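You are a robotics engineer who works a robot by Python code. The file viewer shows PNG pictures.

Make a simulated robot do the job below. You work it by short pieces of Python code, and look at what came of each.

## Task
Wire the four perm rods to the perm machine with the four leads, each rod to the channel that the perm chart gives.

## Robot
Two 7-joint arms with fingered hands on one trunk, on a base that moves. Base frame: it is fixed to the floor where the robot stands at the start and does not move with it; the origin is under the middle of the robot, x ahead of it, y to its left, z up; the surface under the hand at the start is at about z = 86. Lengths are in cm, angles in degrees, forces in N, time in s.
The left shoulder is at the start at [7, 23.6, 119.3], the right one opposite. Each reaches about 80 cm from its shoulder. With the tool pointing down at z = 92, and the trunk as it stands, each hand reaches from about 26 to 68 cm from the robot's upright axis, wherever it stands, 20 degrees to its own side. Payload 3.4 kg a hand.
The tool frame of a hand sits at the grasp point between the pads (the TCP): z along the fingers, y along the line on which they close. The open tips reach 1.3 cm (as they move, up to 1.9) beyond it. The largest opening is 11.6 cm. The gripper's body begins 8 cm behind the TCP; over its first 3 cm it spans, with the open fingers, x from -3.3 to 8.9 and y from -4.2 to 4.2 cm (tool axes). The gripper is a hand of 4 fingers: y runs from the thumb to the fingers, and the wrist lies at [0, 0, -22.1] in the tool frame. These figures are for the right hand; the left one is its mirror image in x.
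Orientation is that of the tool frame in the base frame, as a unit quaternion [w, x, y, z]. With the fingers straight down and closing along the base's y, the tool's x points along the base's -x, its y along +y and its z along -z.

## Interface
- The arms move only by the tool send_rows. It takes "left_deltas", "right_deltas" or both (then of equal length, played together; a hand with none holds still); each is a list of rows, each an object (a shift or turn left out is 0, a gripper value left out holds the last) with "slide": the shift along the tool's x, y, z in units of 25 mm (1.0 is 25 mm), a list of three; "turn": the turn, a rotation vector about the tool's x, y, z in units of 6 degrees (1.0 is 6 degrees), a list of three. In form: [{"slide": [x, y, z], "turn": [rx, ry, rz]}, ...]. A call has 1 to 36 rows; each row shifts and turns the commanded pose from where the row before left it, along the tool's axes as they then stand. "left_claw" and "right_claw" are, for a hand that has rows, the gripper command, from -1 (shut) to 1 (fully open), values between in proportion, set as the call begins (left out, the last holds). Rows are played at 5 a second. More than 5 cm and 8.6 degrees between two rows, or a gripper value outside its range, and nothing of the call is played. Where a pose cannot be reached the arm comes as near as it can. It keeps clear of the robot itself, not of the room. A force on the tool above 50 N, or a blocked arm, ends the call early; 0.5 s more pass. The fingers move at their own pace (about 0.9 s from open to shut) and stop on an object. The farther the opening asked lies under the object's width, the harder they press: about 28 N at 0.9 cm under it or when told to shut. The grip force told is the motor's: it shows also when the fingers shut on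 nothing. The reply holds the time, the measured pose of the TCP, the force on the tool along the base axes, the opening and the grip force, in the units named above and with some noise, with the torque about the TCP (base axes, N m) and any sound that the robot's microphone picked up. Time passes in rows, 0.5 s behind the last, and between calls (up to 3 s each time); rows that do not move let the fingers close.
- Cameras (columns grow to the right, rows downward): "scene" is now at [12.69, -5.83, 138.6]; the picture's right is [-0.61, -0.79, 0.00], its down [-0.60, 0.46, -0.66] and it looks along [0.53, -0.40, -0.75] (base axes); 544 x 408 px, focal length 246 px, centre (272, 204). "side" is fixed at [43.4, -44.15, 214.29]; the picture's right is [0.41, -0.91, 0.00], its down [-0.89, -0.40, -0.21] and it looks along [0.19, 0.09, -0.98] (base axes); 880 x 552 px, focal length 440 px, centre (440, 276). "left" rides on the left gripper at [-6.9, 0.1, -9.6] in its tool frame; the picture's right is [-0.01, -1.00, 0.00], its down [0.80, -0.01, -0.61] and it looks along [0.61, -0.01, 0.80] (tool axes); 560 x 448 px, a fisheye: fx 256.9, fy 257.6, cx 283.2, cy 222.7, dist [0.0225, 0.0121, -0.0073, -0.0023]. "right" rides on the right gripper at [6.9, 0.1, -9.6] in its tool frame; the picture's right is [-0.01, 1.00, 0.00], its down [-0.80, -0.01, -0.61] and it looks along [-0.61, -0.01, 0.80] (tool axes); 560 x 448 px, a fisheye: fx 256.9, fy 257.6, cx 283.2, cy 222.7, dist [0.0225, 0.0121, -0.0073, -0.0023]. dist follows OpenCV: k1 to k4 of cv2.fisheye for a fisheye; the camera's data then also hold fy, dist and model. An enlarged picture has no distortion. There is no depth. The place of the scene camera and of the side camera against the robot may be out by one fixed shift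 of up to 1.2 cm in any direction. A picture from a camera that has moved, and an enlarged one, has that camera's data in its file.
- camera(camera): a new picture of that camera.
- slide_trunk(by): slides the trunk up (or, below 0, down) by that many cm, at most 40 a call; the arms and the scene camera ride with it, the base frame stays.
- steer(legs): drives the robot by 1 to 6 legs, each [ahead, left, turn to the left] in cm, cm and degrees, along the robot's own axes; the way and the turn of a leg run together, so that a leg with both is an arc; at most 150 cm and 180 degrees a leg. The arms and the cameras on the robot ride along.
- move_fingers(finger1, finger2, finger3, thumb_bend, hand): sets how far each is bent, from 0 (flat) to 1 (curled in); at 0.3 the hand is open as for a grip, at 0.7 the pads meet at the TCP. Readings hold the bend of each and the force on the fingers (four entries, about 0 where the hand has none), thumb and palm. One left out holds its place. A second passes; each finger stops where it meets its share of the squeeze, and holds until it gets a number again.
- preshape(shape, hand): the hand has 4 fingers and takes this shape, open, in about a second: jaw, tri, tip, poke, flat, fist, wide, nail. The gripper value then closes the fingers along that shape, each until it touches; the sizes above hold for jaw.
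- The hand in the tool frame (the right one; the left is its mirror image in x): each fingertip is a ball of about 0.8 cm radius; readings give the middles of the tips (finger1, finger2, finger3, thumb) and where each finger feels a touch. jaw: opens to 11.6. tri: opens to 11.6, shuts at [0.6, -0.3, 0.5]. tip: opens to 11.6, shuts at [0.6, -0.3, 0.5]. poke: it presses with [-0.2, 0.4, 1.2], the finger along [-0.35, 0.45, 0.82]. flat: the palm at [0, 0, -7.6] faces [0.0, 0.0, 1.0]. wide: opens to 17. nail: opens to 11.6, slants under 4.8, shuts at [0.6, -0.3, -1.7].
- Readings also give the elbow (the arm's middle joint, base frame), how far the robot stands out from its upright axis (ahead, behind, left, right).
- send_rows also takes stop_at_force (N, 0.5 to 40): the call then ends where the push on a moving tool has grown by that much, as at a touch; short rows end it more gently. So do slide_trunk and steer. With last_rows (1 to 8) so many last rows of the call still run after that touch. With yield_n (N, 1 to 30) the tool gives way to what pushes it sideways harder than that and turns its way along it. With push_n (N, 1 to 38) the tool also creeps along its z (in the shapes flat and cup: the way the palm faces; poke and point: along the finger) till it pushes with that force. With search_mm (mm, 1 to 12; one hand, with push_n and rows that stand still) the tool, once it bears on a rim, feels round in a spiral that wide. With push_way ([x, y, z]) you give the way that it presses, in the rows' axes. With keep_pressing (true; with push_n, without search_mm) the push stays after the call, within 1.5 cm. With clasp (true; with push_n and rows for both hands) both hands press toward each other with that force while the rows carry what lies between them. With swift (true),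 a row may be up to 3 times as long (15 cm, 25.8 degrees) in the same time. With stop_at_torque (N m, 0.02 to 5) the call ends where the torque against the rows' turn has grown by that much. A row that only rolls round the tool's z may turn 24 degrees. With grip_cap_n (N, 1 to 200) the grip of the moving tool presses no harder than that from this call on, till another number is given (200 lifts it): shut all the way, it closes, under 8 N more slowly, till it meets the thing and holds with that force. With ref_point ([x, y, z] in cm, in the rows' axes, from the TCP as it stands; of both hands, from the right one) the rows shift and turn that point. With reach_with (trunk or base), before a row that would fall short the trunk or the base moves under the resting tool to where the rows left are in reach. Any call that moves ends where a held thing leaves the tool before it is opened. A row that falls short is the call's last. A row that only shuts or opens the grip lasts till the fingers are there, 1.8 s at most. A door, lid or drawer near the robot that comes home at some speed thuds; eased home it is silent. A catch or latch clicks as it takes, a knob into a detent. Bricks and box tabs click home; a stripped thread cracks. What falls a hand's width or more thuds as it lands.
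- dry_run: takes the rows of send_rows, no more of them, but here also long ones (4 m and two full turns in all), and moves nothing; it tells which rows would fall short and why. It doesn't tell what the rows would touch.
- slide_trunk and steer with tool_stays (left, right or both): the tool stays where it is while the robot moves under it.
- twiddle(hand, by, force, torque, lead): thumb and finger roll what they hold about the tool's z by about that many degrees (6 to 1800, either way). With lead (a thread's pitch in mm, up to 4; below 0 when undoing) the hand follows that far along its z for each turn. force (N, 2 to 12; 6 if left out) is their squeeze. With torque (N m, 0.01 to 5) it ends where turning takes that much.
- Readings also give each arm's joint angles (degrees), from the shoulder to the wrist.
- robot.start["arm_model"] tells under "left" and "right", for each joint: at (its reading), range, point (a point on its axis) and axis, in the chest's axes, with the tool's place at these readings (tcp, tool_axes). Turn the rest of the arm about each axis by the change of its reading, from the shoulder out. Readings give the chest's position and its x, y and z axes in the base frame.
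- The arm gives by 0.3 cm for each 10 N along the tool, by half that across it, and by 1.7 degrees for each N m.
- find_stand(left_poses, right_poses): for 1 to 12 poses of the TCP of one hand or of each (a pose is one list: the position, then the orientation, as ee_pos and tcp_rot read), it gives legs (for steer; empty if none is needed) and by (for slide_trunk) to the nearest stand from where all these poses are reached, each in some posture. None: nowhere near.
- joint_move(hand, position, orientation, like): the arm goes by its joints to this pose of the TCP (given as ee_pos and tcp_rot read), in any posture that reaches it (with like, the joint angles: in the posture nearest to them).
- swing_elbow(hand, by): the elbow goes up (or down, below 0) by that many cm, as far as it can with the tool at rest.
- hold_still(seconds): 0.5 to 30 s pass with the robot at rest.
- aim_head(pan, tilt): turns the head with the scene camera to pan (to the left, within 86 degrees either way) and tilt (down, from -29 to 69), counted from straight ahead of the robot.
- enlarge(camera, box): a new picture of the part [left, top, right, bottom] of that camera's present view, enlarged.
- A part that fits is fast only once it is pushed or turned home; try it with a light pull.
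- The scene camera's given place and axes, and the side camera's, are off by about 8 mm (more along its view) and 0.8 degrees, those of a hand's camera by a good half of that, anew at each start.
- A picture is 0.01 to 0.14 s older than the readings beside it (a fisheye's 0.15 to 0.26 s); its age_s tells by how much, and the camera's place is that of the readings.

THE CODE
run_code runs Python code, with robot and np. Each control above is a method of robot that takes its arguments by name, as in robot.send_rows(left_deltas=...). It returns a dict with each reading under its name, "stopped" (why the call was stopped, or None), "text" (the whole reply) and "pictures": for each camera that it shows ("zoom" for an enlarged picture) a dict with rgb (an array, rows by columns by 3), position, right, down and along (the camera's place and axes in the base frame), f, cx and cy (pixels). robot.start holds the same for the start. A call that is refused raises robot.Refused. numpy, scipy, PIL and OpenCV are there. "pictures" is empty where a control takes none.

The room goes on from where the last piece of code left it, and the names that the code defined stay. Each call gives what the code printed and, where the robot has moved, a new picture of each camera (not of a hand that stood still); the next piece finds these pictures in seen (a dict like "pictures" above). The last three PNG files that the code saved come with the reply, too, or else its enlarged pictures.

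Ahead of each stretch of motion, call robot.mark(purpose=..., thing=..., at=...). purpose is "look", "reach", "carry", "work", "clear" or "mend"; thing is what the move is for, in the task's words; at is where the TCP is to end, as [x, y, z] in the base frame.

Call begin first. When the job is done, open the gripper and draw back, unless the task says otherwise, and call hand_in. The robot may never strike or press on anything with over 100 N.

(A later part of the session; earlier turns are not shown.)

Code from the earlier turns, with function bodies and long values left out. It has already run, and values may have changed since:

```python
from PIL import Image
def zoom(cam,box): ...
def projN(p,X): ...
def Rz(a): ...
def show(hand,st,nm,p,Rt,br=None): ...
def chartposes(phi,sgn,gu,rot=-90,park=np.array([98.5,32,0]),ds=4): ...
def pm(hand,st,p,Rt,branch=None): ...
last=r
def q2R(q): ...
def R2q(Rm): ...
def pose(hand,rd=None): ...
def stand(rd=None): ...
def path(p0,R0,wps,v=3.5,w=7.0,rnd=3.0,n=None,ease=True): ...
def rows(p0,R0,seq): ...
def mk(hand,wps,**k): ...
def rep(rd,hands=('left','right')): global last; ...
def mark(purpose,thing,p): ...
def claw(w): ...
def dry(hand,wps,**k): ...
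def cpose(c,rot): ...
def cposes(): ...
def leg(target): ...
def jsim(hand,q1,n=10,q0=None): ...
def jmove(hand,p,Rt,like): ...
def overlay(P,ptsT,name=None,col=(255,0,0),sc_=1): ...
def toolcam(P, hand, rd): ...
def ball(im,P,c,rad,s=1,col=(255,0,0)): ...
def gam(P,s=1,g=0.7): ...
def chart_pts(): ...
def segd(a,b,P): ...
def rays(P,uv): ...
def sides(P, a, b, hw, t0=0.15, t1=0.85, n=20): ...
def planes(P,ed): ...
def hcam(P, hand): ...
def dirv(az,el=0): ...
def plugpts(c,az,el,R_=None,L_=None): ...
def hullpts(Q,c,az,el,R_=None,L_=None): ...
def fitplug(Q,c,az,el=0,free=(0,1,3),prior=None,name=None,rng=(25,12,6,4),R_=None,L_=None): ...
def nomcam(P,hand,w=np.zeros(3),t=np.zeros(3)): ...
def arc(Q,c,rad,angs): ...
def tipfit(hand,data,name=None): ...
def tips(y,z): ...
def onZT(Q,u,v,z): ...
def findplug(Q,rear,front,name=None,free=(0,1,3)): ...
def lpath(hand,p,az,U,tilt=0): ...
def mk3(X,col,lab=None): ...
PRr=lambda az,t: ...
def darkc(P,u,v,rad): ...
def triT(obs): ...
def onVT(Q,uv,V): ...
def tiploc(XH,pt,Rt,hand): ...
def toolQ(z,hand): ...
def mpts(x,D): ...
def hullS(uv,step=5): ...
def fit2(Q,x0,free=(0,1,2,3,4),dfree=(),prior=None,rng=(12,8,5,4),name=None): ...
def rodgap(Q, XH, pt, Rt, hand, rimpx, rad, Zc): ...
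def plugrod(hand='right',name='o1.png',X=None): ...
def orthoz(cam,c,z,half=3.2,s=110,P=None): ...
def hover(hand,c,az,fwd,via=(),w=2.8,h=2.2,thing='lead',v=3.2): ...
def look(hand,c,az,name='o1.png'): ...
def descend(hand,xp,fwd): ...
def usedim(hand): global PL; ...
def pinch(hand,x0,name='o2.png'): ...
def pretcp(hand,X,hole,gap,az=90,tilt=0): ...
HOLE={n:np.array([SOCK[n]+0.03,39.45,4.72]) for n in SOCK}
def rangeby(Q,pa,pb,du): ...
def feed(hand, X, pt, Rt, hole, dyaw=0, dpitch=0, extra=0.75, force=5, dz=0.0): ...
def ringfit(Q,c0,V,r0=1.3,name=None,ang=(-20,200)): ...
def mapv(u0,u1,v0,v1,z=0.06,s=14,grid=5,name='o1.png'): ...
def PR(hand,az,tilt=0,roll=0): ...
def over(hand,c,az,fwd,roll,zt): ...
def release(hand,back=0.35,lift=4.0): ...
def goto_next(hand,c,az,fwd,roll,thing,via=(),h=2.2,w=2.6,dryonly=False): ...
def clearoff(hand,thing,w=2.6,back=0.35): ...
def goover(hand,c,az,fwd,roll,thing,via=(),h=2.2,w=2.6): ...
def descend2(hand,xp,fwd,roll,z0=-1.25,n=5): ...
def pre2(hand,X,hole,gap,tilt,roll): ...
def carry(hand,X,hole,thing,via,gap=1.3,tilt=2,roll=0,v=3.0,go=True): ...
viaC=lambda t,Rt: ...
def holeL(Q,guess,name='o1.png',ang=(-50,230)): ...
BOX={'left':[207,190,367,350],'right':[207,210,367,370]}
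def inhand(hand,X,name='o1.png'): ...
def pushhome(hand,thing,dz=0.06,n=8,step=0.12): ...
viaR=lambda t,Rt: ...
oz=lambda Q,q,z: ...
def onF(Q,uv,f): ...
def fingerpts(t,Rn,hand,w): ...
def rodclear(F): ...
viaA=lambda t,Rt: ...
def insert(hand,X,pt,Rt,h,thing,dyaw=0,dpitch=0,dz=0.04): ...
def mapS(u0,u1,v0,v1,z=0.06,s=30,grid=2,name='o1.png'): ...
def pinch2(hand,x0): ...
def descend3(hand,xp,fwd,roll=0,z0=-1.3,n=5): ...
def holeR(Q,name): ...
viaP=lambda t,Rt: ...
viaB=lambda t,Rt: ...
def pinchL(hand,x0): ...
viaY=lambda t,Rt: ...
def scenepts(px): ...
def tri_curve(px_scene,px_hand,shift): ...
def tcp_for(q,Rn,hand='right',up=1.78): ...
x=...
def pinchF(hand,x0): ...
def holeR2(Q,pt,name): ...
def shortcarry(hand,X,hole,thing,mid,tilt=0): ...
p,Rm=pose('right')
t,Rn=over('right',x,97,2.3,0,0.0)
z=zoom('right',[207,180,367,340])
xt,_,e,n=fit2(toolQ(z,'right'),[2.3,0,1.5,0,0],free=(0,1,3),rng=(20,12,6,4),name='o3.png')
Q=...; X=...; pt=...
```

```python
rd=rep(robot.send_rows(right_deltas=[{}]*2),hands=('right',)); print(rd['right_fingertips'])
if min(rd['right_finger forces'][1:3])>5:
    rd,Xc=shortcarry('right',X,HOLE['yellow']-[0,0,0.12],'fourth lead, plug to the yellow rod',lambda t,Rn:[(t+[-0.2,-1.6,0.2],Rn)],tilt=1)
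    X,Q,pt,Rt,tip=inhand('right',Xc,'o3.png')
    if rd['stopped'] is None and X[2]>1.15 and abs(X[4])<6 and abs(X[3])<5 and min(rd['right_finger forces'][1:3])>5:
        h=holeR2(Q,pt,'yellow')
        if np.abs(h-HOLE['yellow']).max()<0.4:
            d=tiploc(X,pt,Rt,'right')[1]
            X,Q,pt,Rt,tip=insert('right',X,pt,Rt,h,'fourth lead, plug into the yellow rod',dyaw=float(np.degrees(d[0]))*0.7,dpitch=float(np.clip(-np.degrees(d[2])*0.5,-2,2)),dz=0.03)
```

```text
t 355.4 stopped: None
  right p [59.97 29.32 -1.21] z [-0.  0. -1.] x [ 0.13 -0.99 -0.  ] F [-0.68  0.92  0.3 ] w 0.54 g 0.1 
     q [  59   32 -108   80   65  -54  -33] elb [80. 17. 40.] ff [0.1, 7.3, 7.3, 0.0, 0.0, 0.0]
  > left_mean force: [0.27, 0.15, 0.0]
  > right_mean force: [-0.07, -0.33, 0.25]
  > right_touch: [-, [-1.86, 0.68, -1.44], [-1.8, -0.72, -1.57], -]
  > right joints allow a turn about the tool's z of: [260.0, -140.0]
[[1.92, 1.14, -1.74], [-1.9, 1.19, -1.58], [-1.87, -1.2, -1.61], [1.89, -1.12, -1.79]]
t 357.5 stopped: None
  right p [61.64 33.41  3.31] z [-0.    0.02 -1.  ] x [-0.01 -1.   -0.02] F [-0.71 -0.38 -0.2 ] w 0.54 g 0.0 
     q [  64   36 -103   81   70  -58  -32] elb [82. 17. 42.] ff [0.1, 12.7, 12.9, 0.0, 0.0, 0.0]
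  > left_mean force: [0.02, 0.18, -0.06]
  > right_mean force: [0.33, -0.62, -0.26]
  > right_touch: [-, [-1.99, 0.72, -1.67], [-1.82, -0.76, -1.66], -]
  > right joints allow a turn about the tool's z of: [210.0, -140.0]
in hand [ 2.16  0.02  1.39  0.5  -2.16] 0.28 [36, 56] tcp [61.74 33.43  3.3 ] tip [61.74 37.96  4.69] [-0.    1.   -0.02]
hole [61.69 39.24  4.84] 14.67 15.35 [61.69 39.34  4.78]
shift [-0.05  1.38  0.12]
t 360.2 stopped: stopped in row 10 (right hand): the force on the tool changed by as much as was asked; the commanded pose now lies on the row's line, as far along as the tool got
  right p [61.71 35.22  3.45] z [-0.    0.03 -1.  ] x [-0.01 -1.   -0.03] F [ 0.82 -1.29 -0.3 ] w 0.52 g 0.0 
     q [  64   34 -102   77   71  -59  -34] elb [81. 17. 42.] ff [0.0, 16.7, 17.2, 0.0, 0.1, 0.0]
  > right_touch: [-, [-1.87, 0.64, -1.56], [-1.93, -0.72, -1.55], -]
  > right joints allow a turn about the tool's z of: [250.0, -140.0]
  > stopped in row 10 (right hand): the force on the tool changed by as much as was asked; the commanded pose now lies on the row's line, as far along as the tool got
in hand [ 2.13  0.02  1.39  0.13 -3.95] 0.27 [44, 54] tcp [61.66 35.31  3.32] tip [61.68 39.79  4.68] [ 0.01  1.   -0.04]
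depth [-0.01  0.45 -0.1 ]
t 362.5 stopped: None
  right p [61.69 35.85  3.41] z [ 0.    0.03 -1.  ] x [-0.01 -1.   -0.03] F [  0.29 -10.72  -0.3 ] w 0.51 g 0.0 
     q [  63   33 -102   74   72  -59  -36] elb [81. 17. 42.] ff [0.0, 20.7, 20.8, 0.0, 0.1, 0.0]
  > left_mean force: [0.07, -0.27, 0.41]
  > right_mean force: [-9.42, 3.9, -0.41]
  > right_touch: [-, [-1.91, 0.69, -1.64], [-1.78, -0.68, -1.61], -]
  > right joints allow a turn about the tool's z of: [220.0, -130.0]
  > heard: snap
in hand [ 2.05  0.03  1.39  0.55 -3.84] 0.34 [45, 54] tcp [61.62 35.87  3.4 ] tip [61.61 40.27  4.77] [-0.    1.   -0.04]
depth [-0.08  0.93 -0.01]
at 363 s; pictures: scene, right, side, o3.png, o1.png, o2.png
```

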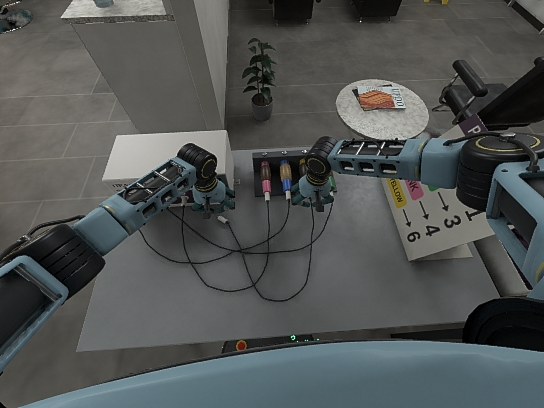

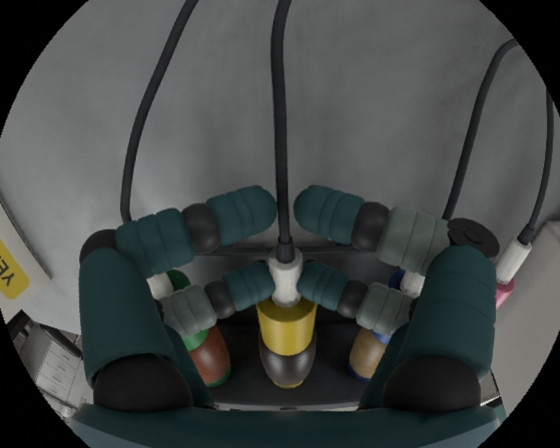

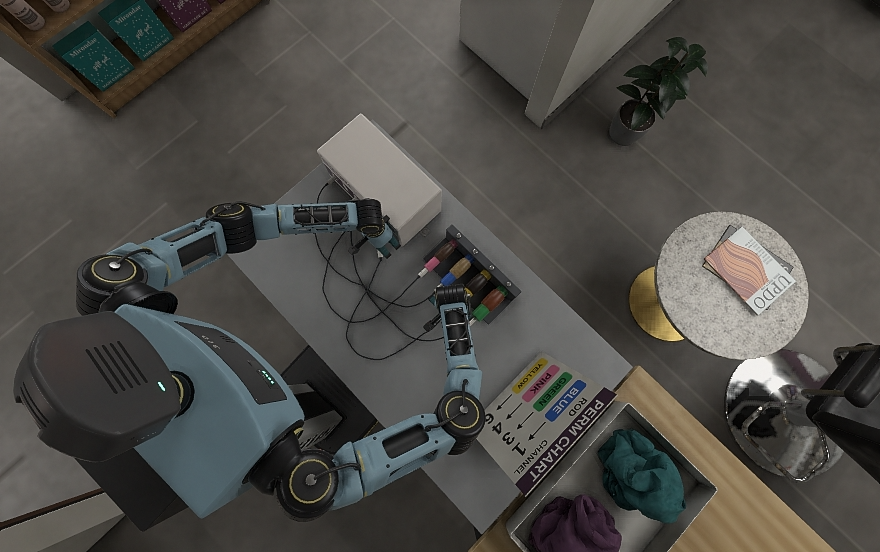

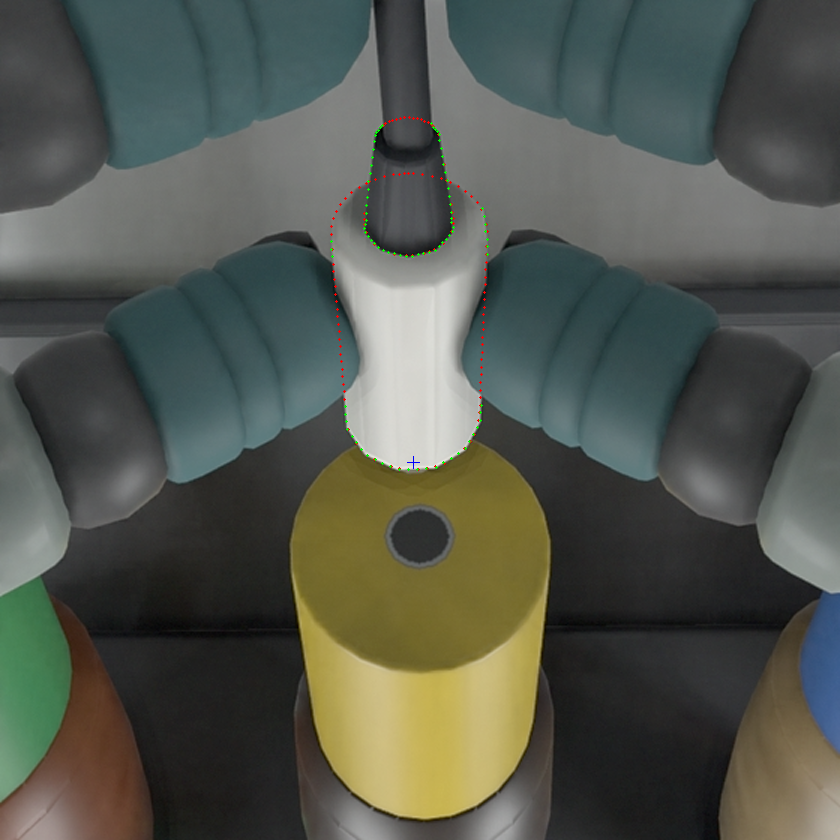

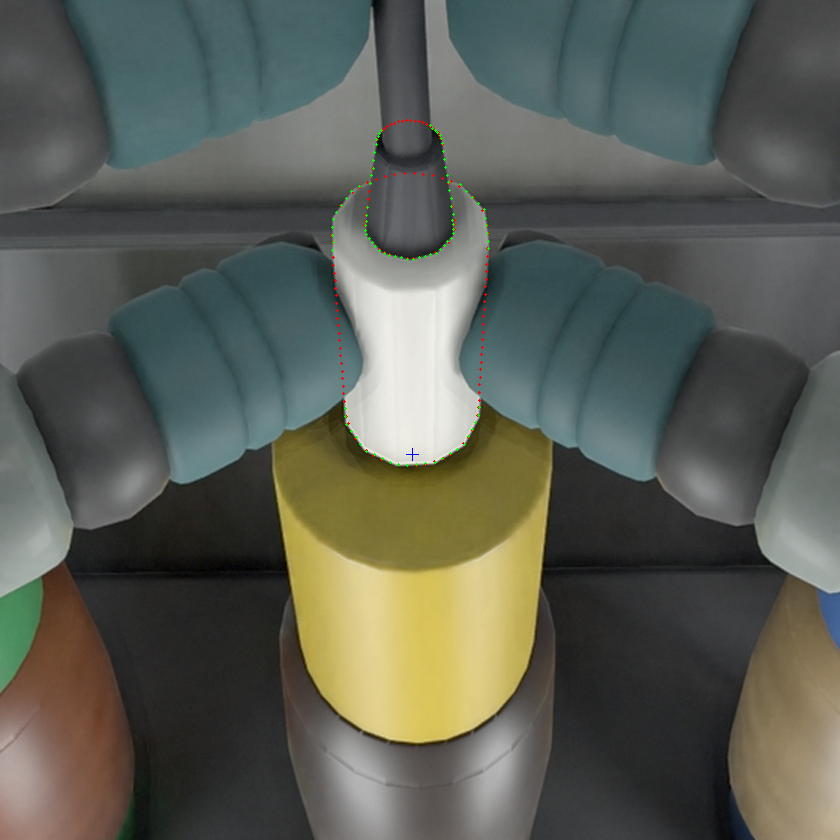

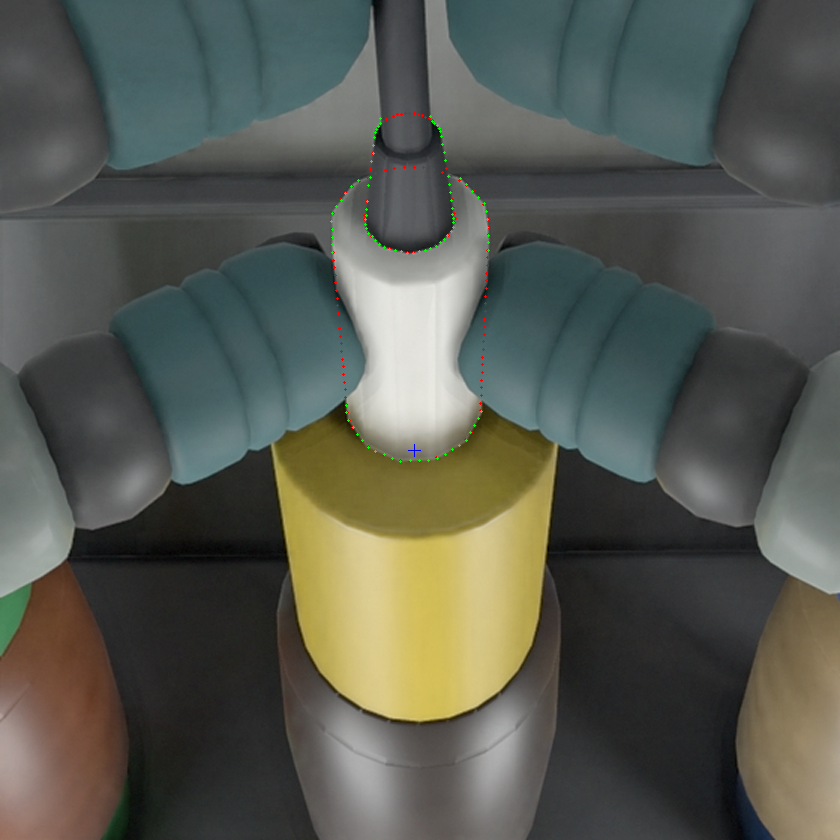

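```python
clearoff('right','fourth lead, plug in the yellow rod')
usedim('left'); z=zoom('left',[195,60,315,180]); Q,pt,Rt=hcam(z,'left'); best=None
for du in (-0.4,0,0.4):
    for dv in (-0.4,0,0.4):
        for az in (130,140):
            try: x,_,e,n=fit2(Q,[34.8+du,32.2+dv,0.06,az,0],free=(0,1,3),rng=(25,12,6,4))
            except Exception: continue
            if best is None or sum(n)/(0.3+e)>best[0]: best=(sum(n)/(0.3+e),x)
x,_,e,n=fit2(Q,best[1],rng=(8,5,4),name='o2.png'); print(x,e,n)
Image.fromarray(orthoz('side',(62,37.3),4.85,half=4,s=90)).save('o3.png')
```

```text
t 364.3 stopped: None
  > right joints allow a turn about the tool's z of: [250.0, -150.0]
[ 34.5   33.24  -0.42 146.81   7.3 ] 0.29674144761675797 [116, 65]
at 364 s; pictures: scene, right, side, o2.png, o3.png
```

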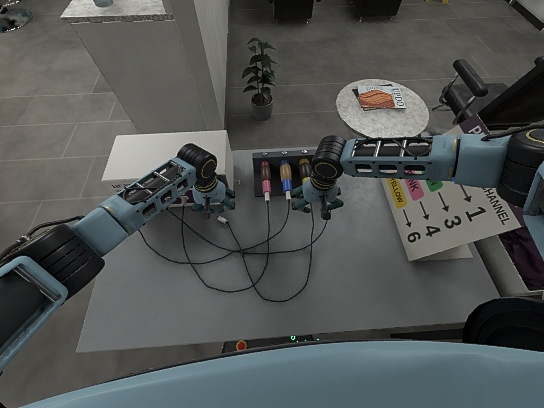

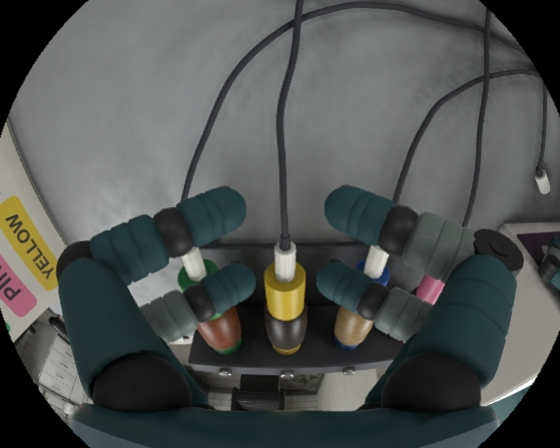

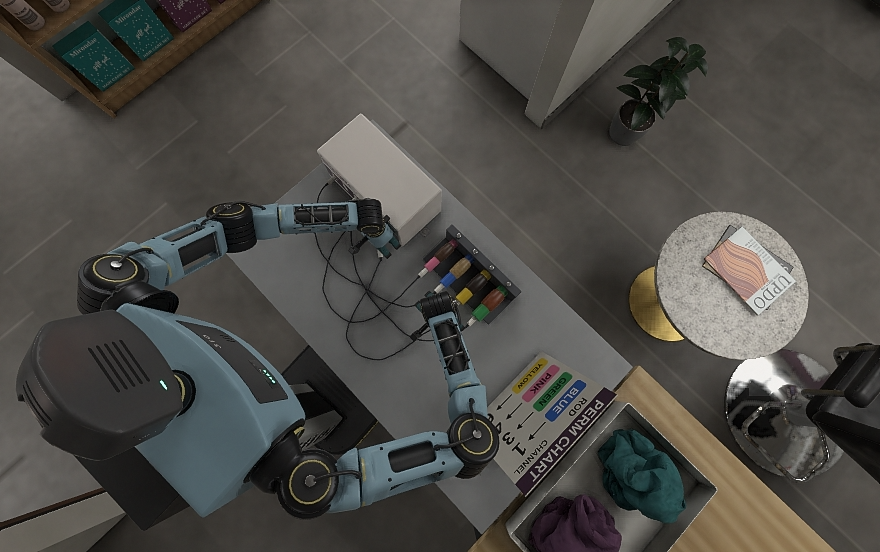

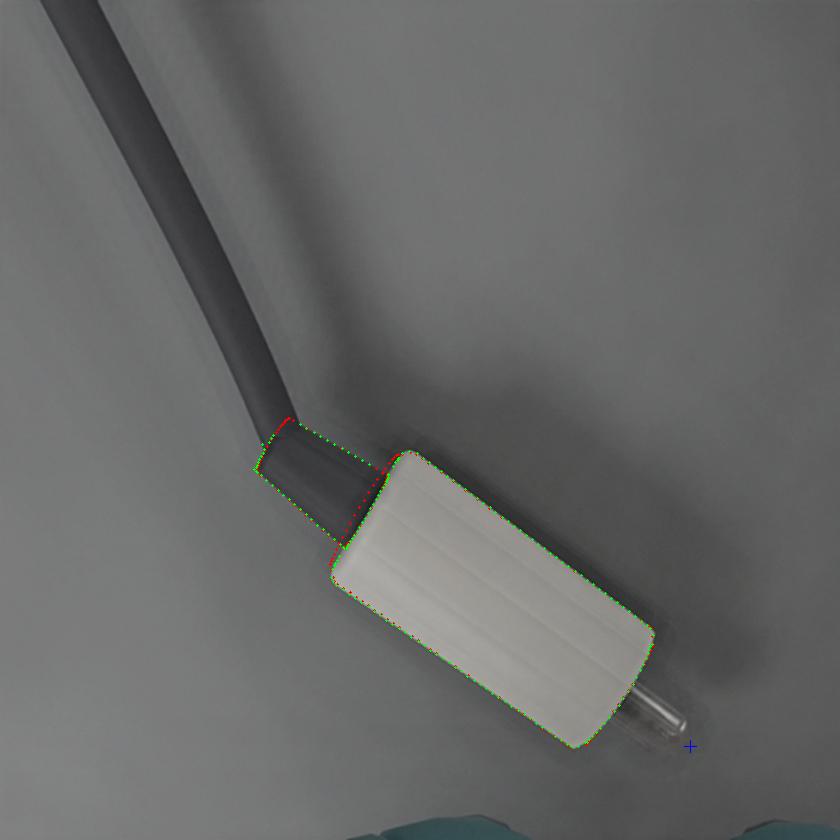

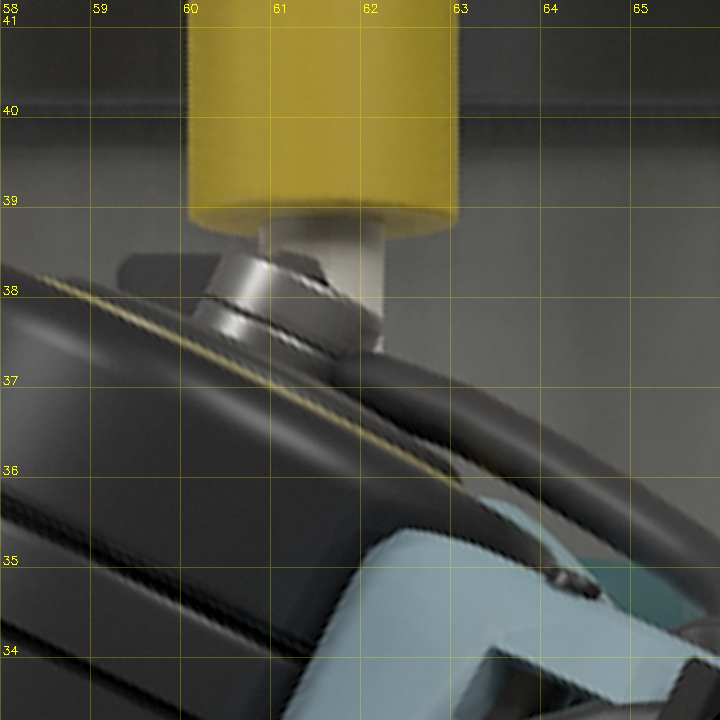

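```python
def machclear(F):
    d=np.hypot(np.maximum(F[:,0]-37.7,0),np.maximum(39.1-F[:,1],0)); return round(float((d-F[:,3]).min()),2)
c=np.array([34.46,33.08]); p,Rm=pose('left')
for az in (139,142,145):
    t,Rn=over('left',c,az,2.35,0,-1.5); print(az,machclear(fingerpts(t,Rn,'left',2.3)))
t,Rn=over('left',c,142,2.7,0,1.6); t[1]-=0.3
seq=path(p,Rm,[(p+[0.4,-2.2,0.3],PR('left',95)),(t+[0,-0.3,1.0],PR('left',132)),(t,Rn)],v=1.5,w=7,rnd=1.0)
print(len(seq),[machclear(fingerpts(a,b,'left',2.3)) for a,b in seq])
mark('mend','fourth lead, machine plug',over('left',c,142,2.35,0,-1.5)[0])
rep(robot.send_rows(left_deltas=rows(p,Rm,seq)+[{},{}],left_claw=claw(2.3)),hands=('left',))
xp=look('left',c,146)
z=zoom('left',[215,155,355,295]); Q,pt,Rt=hcam(z,'left')
x,_,e,n=fit2(Q,xp,rng=(16,8,5),name='o2.png'); print(x,e,n,pt)
```

```text
139 0.95
142 0.65
145 0.3
10 [0.79, 1.68, 2.12, 2.25, 2.36, 2.4, 2.42, 2.18, 1.57, 1.19]
t 366.8 stopped: None
  left p [36.67 31.15  1.66] z [-0.01  0.   -1.  ] x [-0.79  0.62  0.  ] F [-0.04 -0.45 -0.1 ] w 2.3 g 0.1 
     q [ 33  10 -57  67  33 -81   2] elb [19.  7. 31.] ff [0.0, 0.0, 0.1, 0.0, 0.0, 0.1]
  > left_mean force: [-0.03, 0.1, 0.17]
  > right_mean force: [0.05, -0.02, 0.07]
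  > left joints allow a turn about the tool's z of: [190.0, -170.0]
plug [ 34.52  33.08   0.06 144.91   0.  ] 0.25 [73, 49] tcp(pic) [36.74 30.91  1.63]
[ 34.46  33.13  -0.04 145.02   0.26] 0.2506485573209705 [89, 52] [36.74 30.91  1.63]
at 367 s; pictures: scene, left, side, o1.png, o2.png
```

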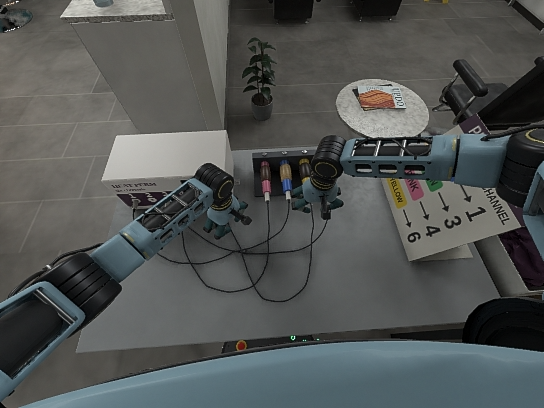

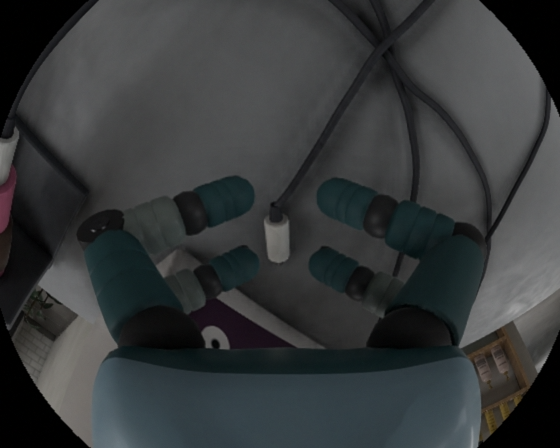

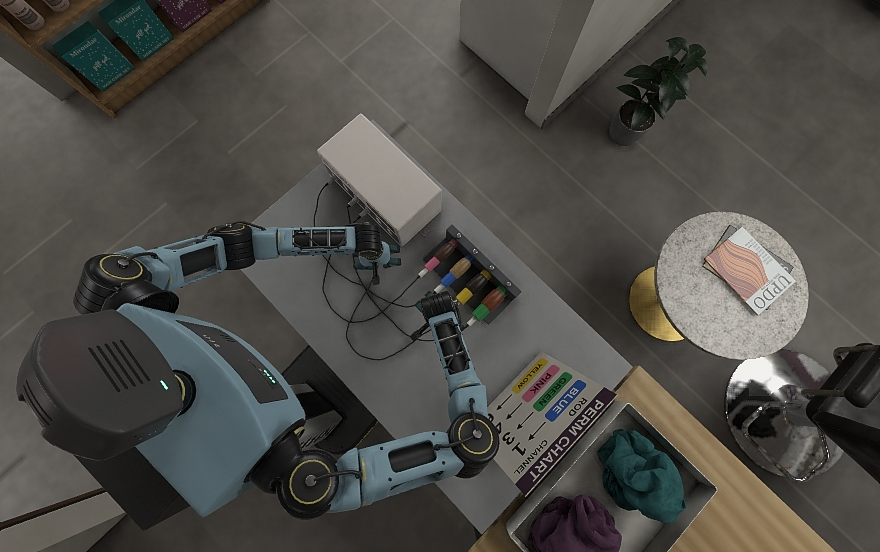

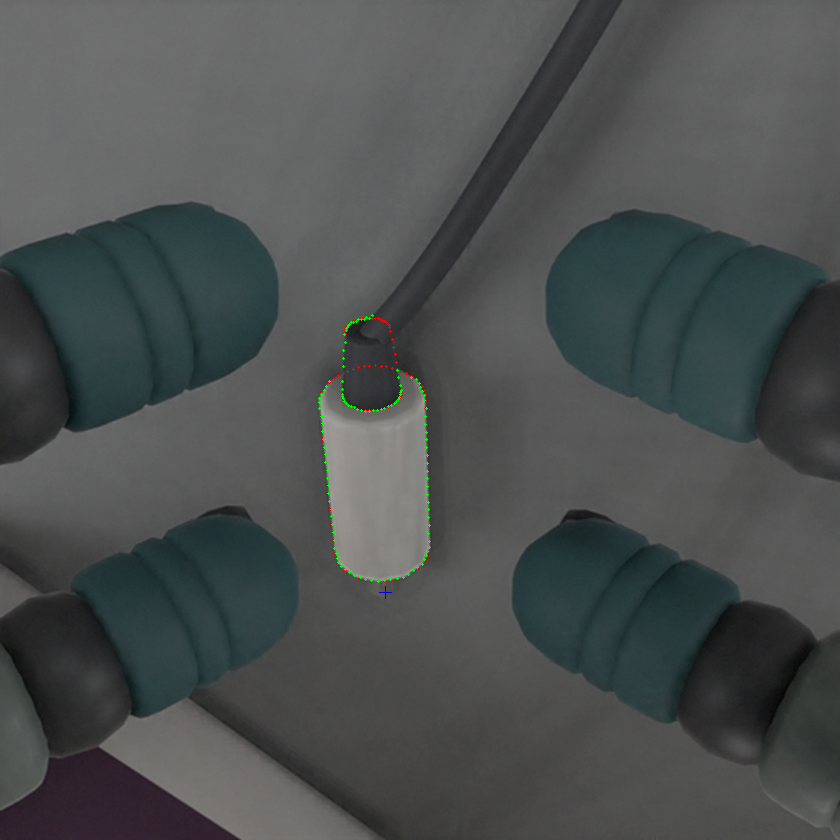

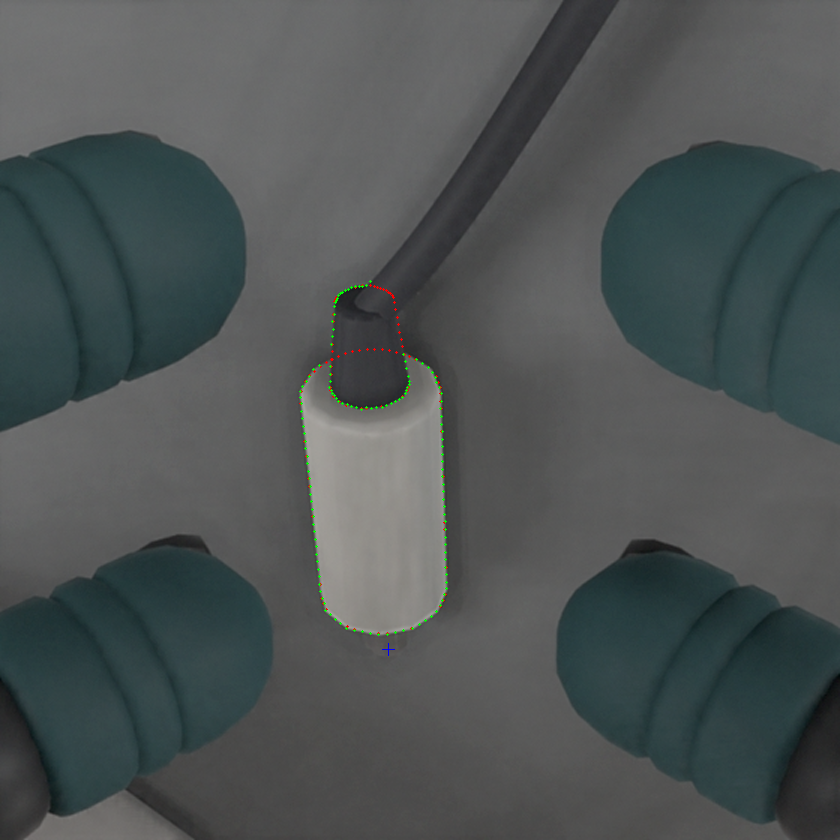

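```python
p,Rm=pose('left'); t,Rn=over('left',x,142.5,2.35,0,0.0); t[:2]+=(p-pt)[:2]
rd=rep(robot.send_rows(left_deltas=mk('left',[(t+[0,0,0.5],Rn),(t+[0,0,-1.3],Rn)],v=0.9,rnd=0.3),left_claw=claw(2.7)),hands=())
rd=rep(robot.send_rows(left_deltas=[{}]*5,push_n=3),hands=('left',))
z=zoom('left',[207,160,367,320]); xt,_,e,n=fit2(toolQ(z,'left'),[2.35,0,1.5,2.5,0],free=(0,1,3),rng=(20,12,6,4),name='o1.png'); print('at table',xt,round(e,2),n)
```

```text
t 368.4 stopped: None
  > left joints allow a turn about the tool's z of: [180.0, -180.0]
t 369.6 stopped: None
  left p [36.22 31.85 -1.51] z [ 0. -0. -1.] x [-0.8  0.6 -0. ] F [ 0.29 -0.75  4.  ] w 2.68 g 0.0 
     q [ 34   7 -56  56  33 -74  -1] elb [20.  8. 31.] ff [0.9, 0.1, 0.9, 0.0, 1.3, 0.1]
  > left_mean force: [-0.41, -0.22, 2.23]
  > left_touch: [[-1.67, 1.99, -0.83], -, [1.97, -2.05, -0.8], [-1.7, -1.98, -0.78]]
  > right_mean force: [-0.02, -0.11, -0.23]
  > left joints allow a turn about the tool's z of: [180.0, -180.0]
at table [ 2.3  -0.08  1.5   1.8   0.  ] 0.25 [87, 49]
at 370 s; pictures: scene, left, side, o1.png
```

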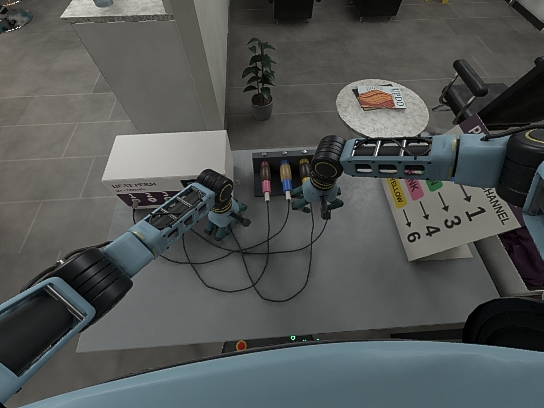

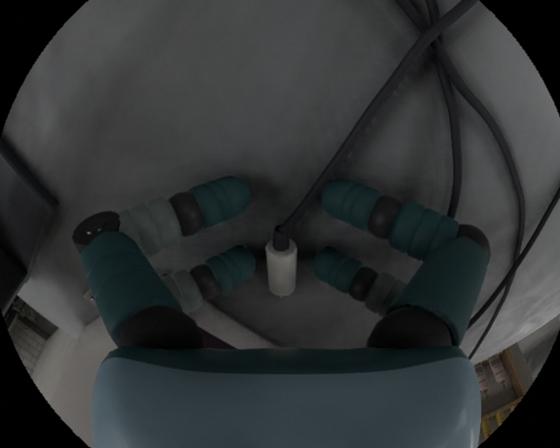

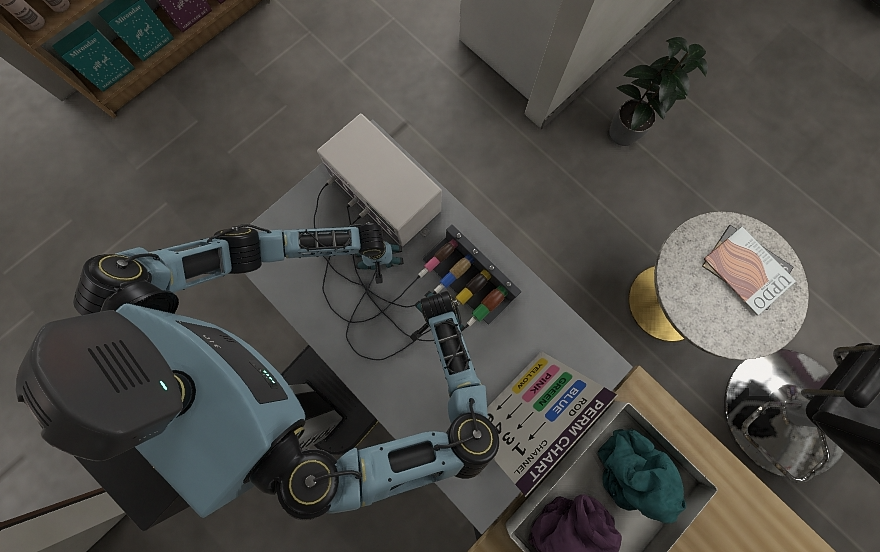

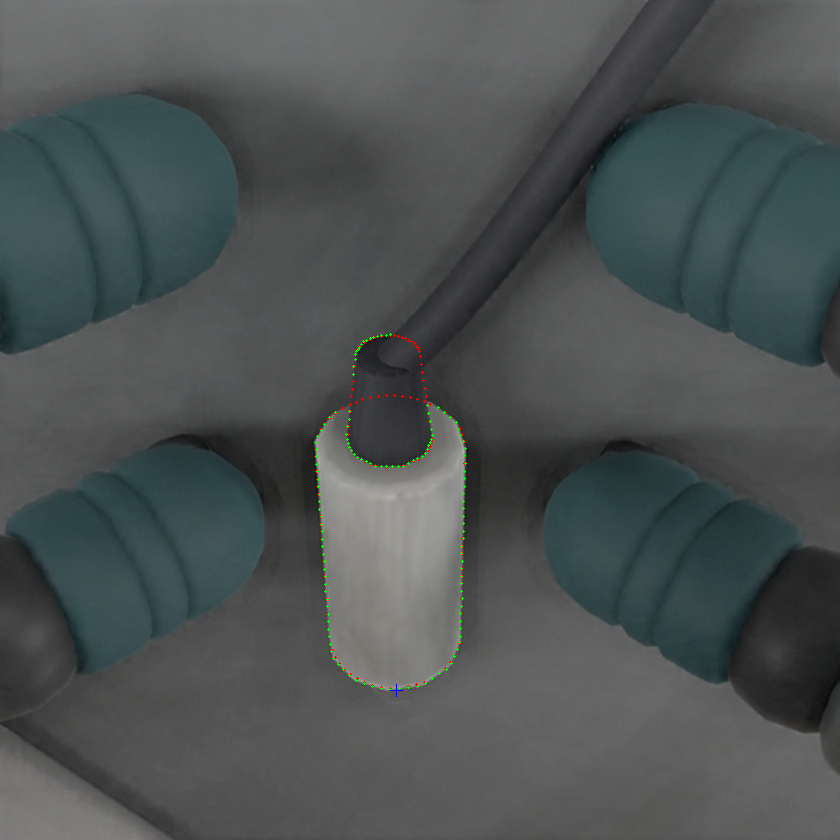

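```python
hand='left'; usedim(hand)
rep(robot.send_rows(left_deltas=[{}]*3,left_claw=claw(0.55),grip_cap_n=7,push_n=3),hands=(hand,))
rd=rep(robot.send_rows(left_deltas=[{}]*2,left_claw=claw(0.55),grip_cap_n=28,push_n=6),hands=(hand,))
p,Rm=pose(hand); rd=rep(robot.send_rows(left_deltas=rows(p,Rm,[(p+[0,0,0.42],Rm)])+[{}]*2),hands=(hand,))
if min(rd['left_finger forces'][1:3])<5.5 or rd['left_grip_force']>1:
    rd=rep(robot.send_rows(left_deltas=[{}]*2),hands=(hand,))
X,Q,pt,Rt,tip=inhand(hand,np.array([2.3,0,1.38,4,0]),'o3.png')
if X[2]>1.28 and abs(X[3])<9 and abs(X[4])<5 and min(rd['left_finger forces'][1:3])>5 and rd['left_grip_force']<1:
    H6=np.array([33.2,39.2,4.78])
    rd,Xc=shortcarry(hand,X,H6-[0,0,0.1],'fourth lead, plug to channel 6',lambda t,Rn:[(t+[0.6,-1.8,0.2],PR('left',103,1))],tilt=1.5)
    X,Q,pt,Rt,tip=inhand(hand,Xc,'o3.png')
    if rd['stopped'] is None and X[2]>1.15 and abs(X[4])<6 and min(rd['left_finger forces'][1:3])>5:
        g=projN(Q,H6); uv,r_=darkc(Q,g[0],g[1],18); c,h=holeL(Q,onVT(Q,uv,39.12),name=None); h=(c+h*1.5)/2.5
        if np.abs(h-H6).max()<0.4:
            d=tiploc(X,pt,Rt,hand)[1]
            X,Q,pt,Rt,tip=insert(hand,X,pt,Rt,h,'fourth lead, plug into channel 6',dyaw=float(np.clip(np.degrees(d[0])*0.4,-1,1)),dpitch=float(np.clip(-np.degrees(d[2])*0.3,-0.7,1.5)),dz=0.03)
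```

```text
t 370.8 stopped: stopped in row 3 (left hand): the held thing left the tool; the commanded pose is now the measured one
  left p [36.2 31.8 -1.6] z [ 0. -0. -1.] x [-0.8  0.6 -0. ] F [-0.29  0.21  1.7 ] w 1.12 g 6.6 
     q [ 34   7 -56  56  33 -74  -1] elb [20.  7. 31.] ff [0.1, 4.6, 4.6, 0.0, 0.1, 0.1]
  > left_mean force: [-0.15, 0.47, 0.38]
  > left_touch: [-, [1.62, 0.7, -1.7], [2.0, -0.7, -1.77], -]
  > right_mean force: [-0.56, -0.35, -0.13]
  > left joints allow a turn about the tool's z of: [180.0, -180.0]
  > stopped in row 3 (left hand): the held thing left the tool; the commanded pose is now the measured one
t 372.0 stopped: None
  left p [36.24 31.84 -1.55] z [-0.  0. -1.] x [-0.8  0.6  0. ] F [-0.06 -0.13  7.  ] w 0.63 g 4.6 
     q [ 34   6 -56  56  32 -74  -1] elb [20.  8. 31.] ff [0.1, 10.1, 10.2, 0.0, 0.1, 0.0]
  > left_mean force: [-0.25, 0.5, 5.24]
  > left_touch: [-, [1.72, 0.66, -1.65], [1.9, -0.78, -1.72], -]
  > right_mean force: [-0.03, 0.16, -0.16]
  > left joints allow a turn about the tool's z of: [180.0, -180.0]
t 373.0 stopped: None
  left p [36.14 31.89 -1.3 ] z [-0.  0. -1.] x [-0.8  0.6  0. ] F [0.12 0.8  1.8 ] w 0.52 g 1.5 
     q [ 34   7 -56  57  32 -75  -1] elb [20.  8. 31.] ff [0.1, 5.2, 4.6, 0.0, 0.1, 0.1]
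  > left_mean force: [-0.44, -0.41, 2.08]
  > left_touch: [-, [1.79, 0.64, -1.51], [1.98, -0.72, -1.48], -]
  > right_mean force: [0.23, -0.4, 0.13]
  > left joints allow a turn about the tool's z of: [180.0, -180.0]
t 373.5 stopped: None
  left p [36.14 31.89 -1.29] z [-0.  0. -1.] x [-0.8  0.6  0. ] F [0.26 0.42 2.8 ] w 0.52 g 0.8 
     q [ 34   7 -56  57  32 -75  -1] elb [20.  8. 31.] ff [0.0, 4.9, 4.2, 0.1, 0.0, 0.0]
  > left_mean force: [0.1, -0.63, 3.11]
  > left_touch: [-, [1.79, 0.72, -1.51], [1.98, -0.79, -1.47], -]
  > right_mean force: [0.33, 0.13, 0.37]
  > left joints allow a turn about the tool's z of: [180.0, -180.0]
in hand [ 2.21  0.04  1.27 10.    0.43] 0.26 [53, 45] tcp [36.31 31.79 -1.41] tip [32.42 34.17 -0.11] [-0.89  0.46  0.01]
at 374 s; pictures: scene, left, side, o3.png
```

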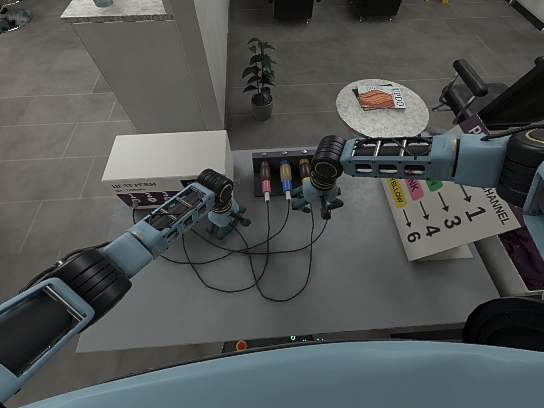

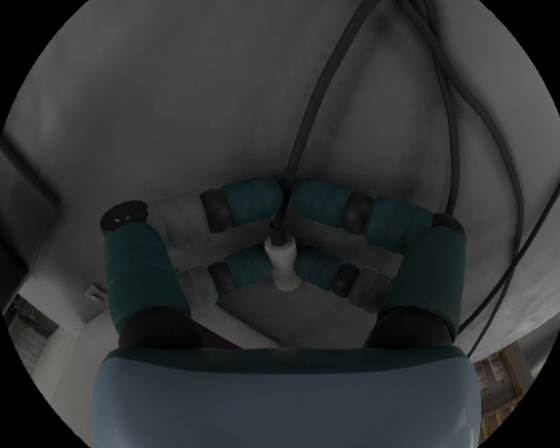

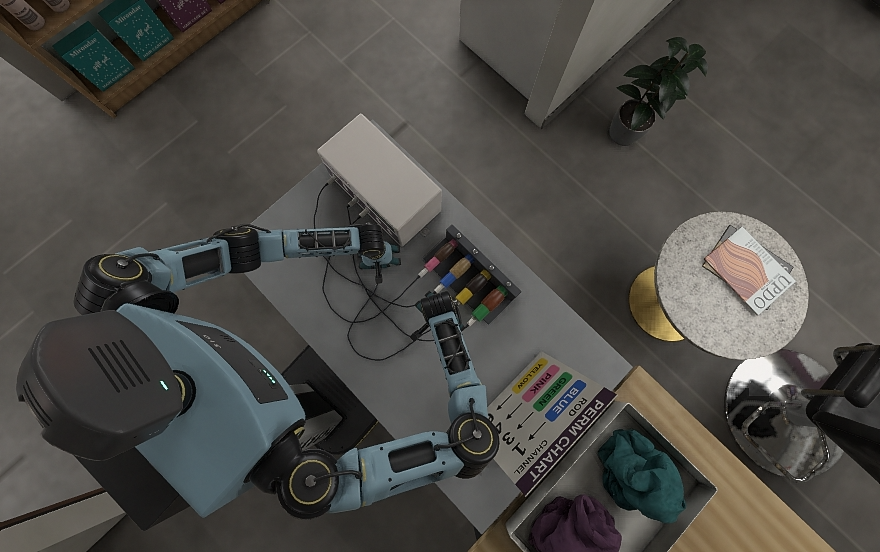

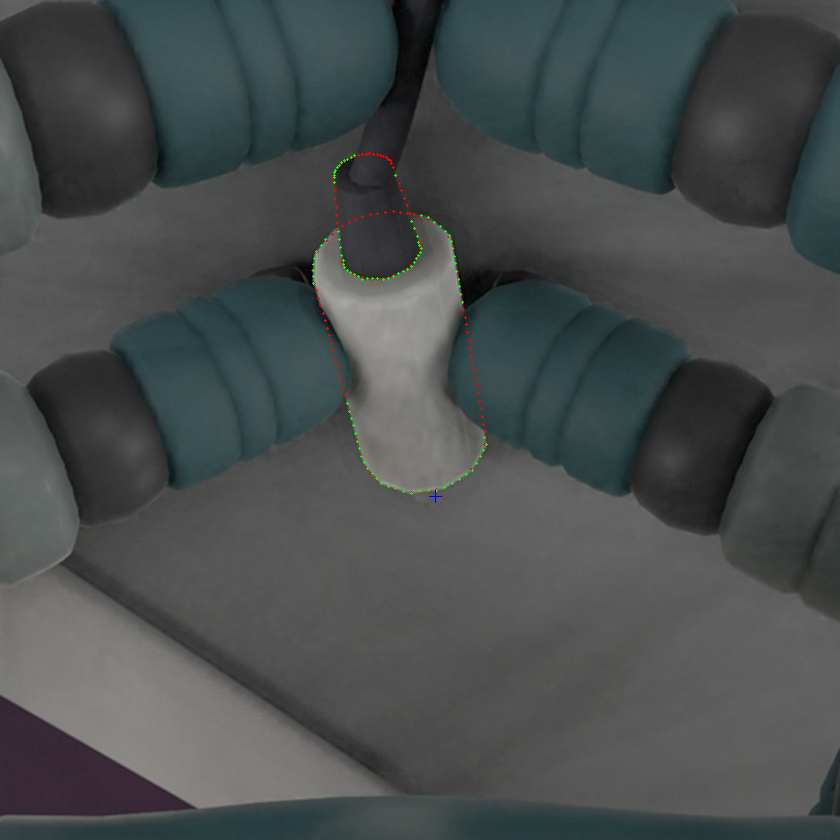

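```python
p,Rm=pose('left'); piv=p+dirv(143)*(-0.25)+dirv(233)*(-0.4); seq=[(p+[0,0,0.25],Rm)]
for s in (0.12,0.3,0.5,0.7,0.88,1.0):
    dR=Rz(-39*s); seq.append((piv+dR@(p-piv)+[0,-0.6*s,0.3],dR@Rm))
seq.append((seq[-1][0]-[0,0,0.25],seq[-1][1]))
print(seq[-1][0],[machclear(fingerpts(a,b,'left',0.6)) for a,b in seq])
mark('mend','fourth lead, line the machine plug up with its cord',seq[-1][0])
rep(robot.send_rows(left_deltas=rows(p,Rm,seq)),hands=('left',))
rep(robot.send_rows(left_deltas=[{}]*3,left_claw=claw(2.6)),hands=('left',))
z=zoom('left',[207,160,367,320]); xt,_,e,n=fit2(toolQ(z,'left'),[2.2,0,1.3,10,0],free=(0,1,2,3),prior={2:.1},rng=(25,12,6,4),name='o1.png'); print('at table',xt,round(e,2),n)
```

```text
[36.13 31.6  -1.24] [0.41, 0.83, 1.52, 2.29, 2.86, 3.31, 3.65, 3.65]
t 374.5 stopped: stopped in row 3 (left hand): the held thing left the tool; the commanded pose is now the measured one
  left p [36.17 31.72 -1.13] z [ 0. -0. -1.] x [-0.78  0.63 -0.  ] F [-0.91 -0.14 -0.4 ] w 0.63 g 0.0 
     q [ 34   7 -56  58  33 -75  -2] elb [20.  8. 31.] ff [0.0, 3.0, 3.1, 0.0, 0.0, 0.1]
  > left_touch: [-, [1.83, 0.72, -1.39], [1.92, -0.65, -1.48], -]
  > left joints allow a turn about the tool's z of: [180.0, -180.0]
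  > stopped in row 3 (left hand): the held thing left the tool; the commanded pose is now the measured one
t 375.7 stopped: None
  left p [36.18 31.71 -1.14] z [ 0.  0. -1.] x [-0.78  0.63 -0.  ] F [0.08 0.35 0.6 ] w 2.66 g 0.1 
     q [ 34   7 -56  58  33 -75  -2] elb [20.  8. 31.] ff [0.0, 0.1, 0.0, 0.1, 0.0, 0.0]
  > left_mean force: [0.14, -0.28, -0.06]
  > right_mean force: [0.13, -0.11, -0.05]
  > left joints allow a turn about the tool's z of: [180.0, -180.0]
at table [2.15 0.04 1.22 7.67 0.  ] 0.26 [87, 50]
at 376 s; pictures: scene, left, side, o1.png
```

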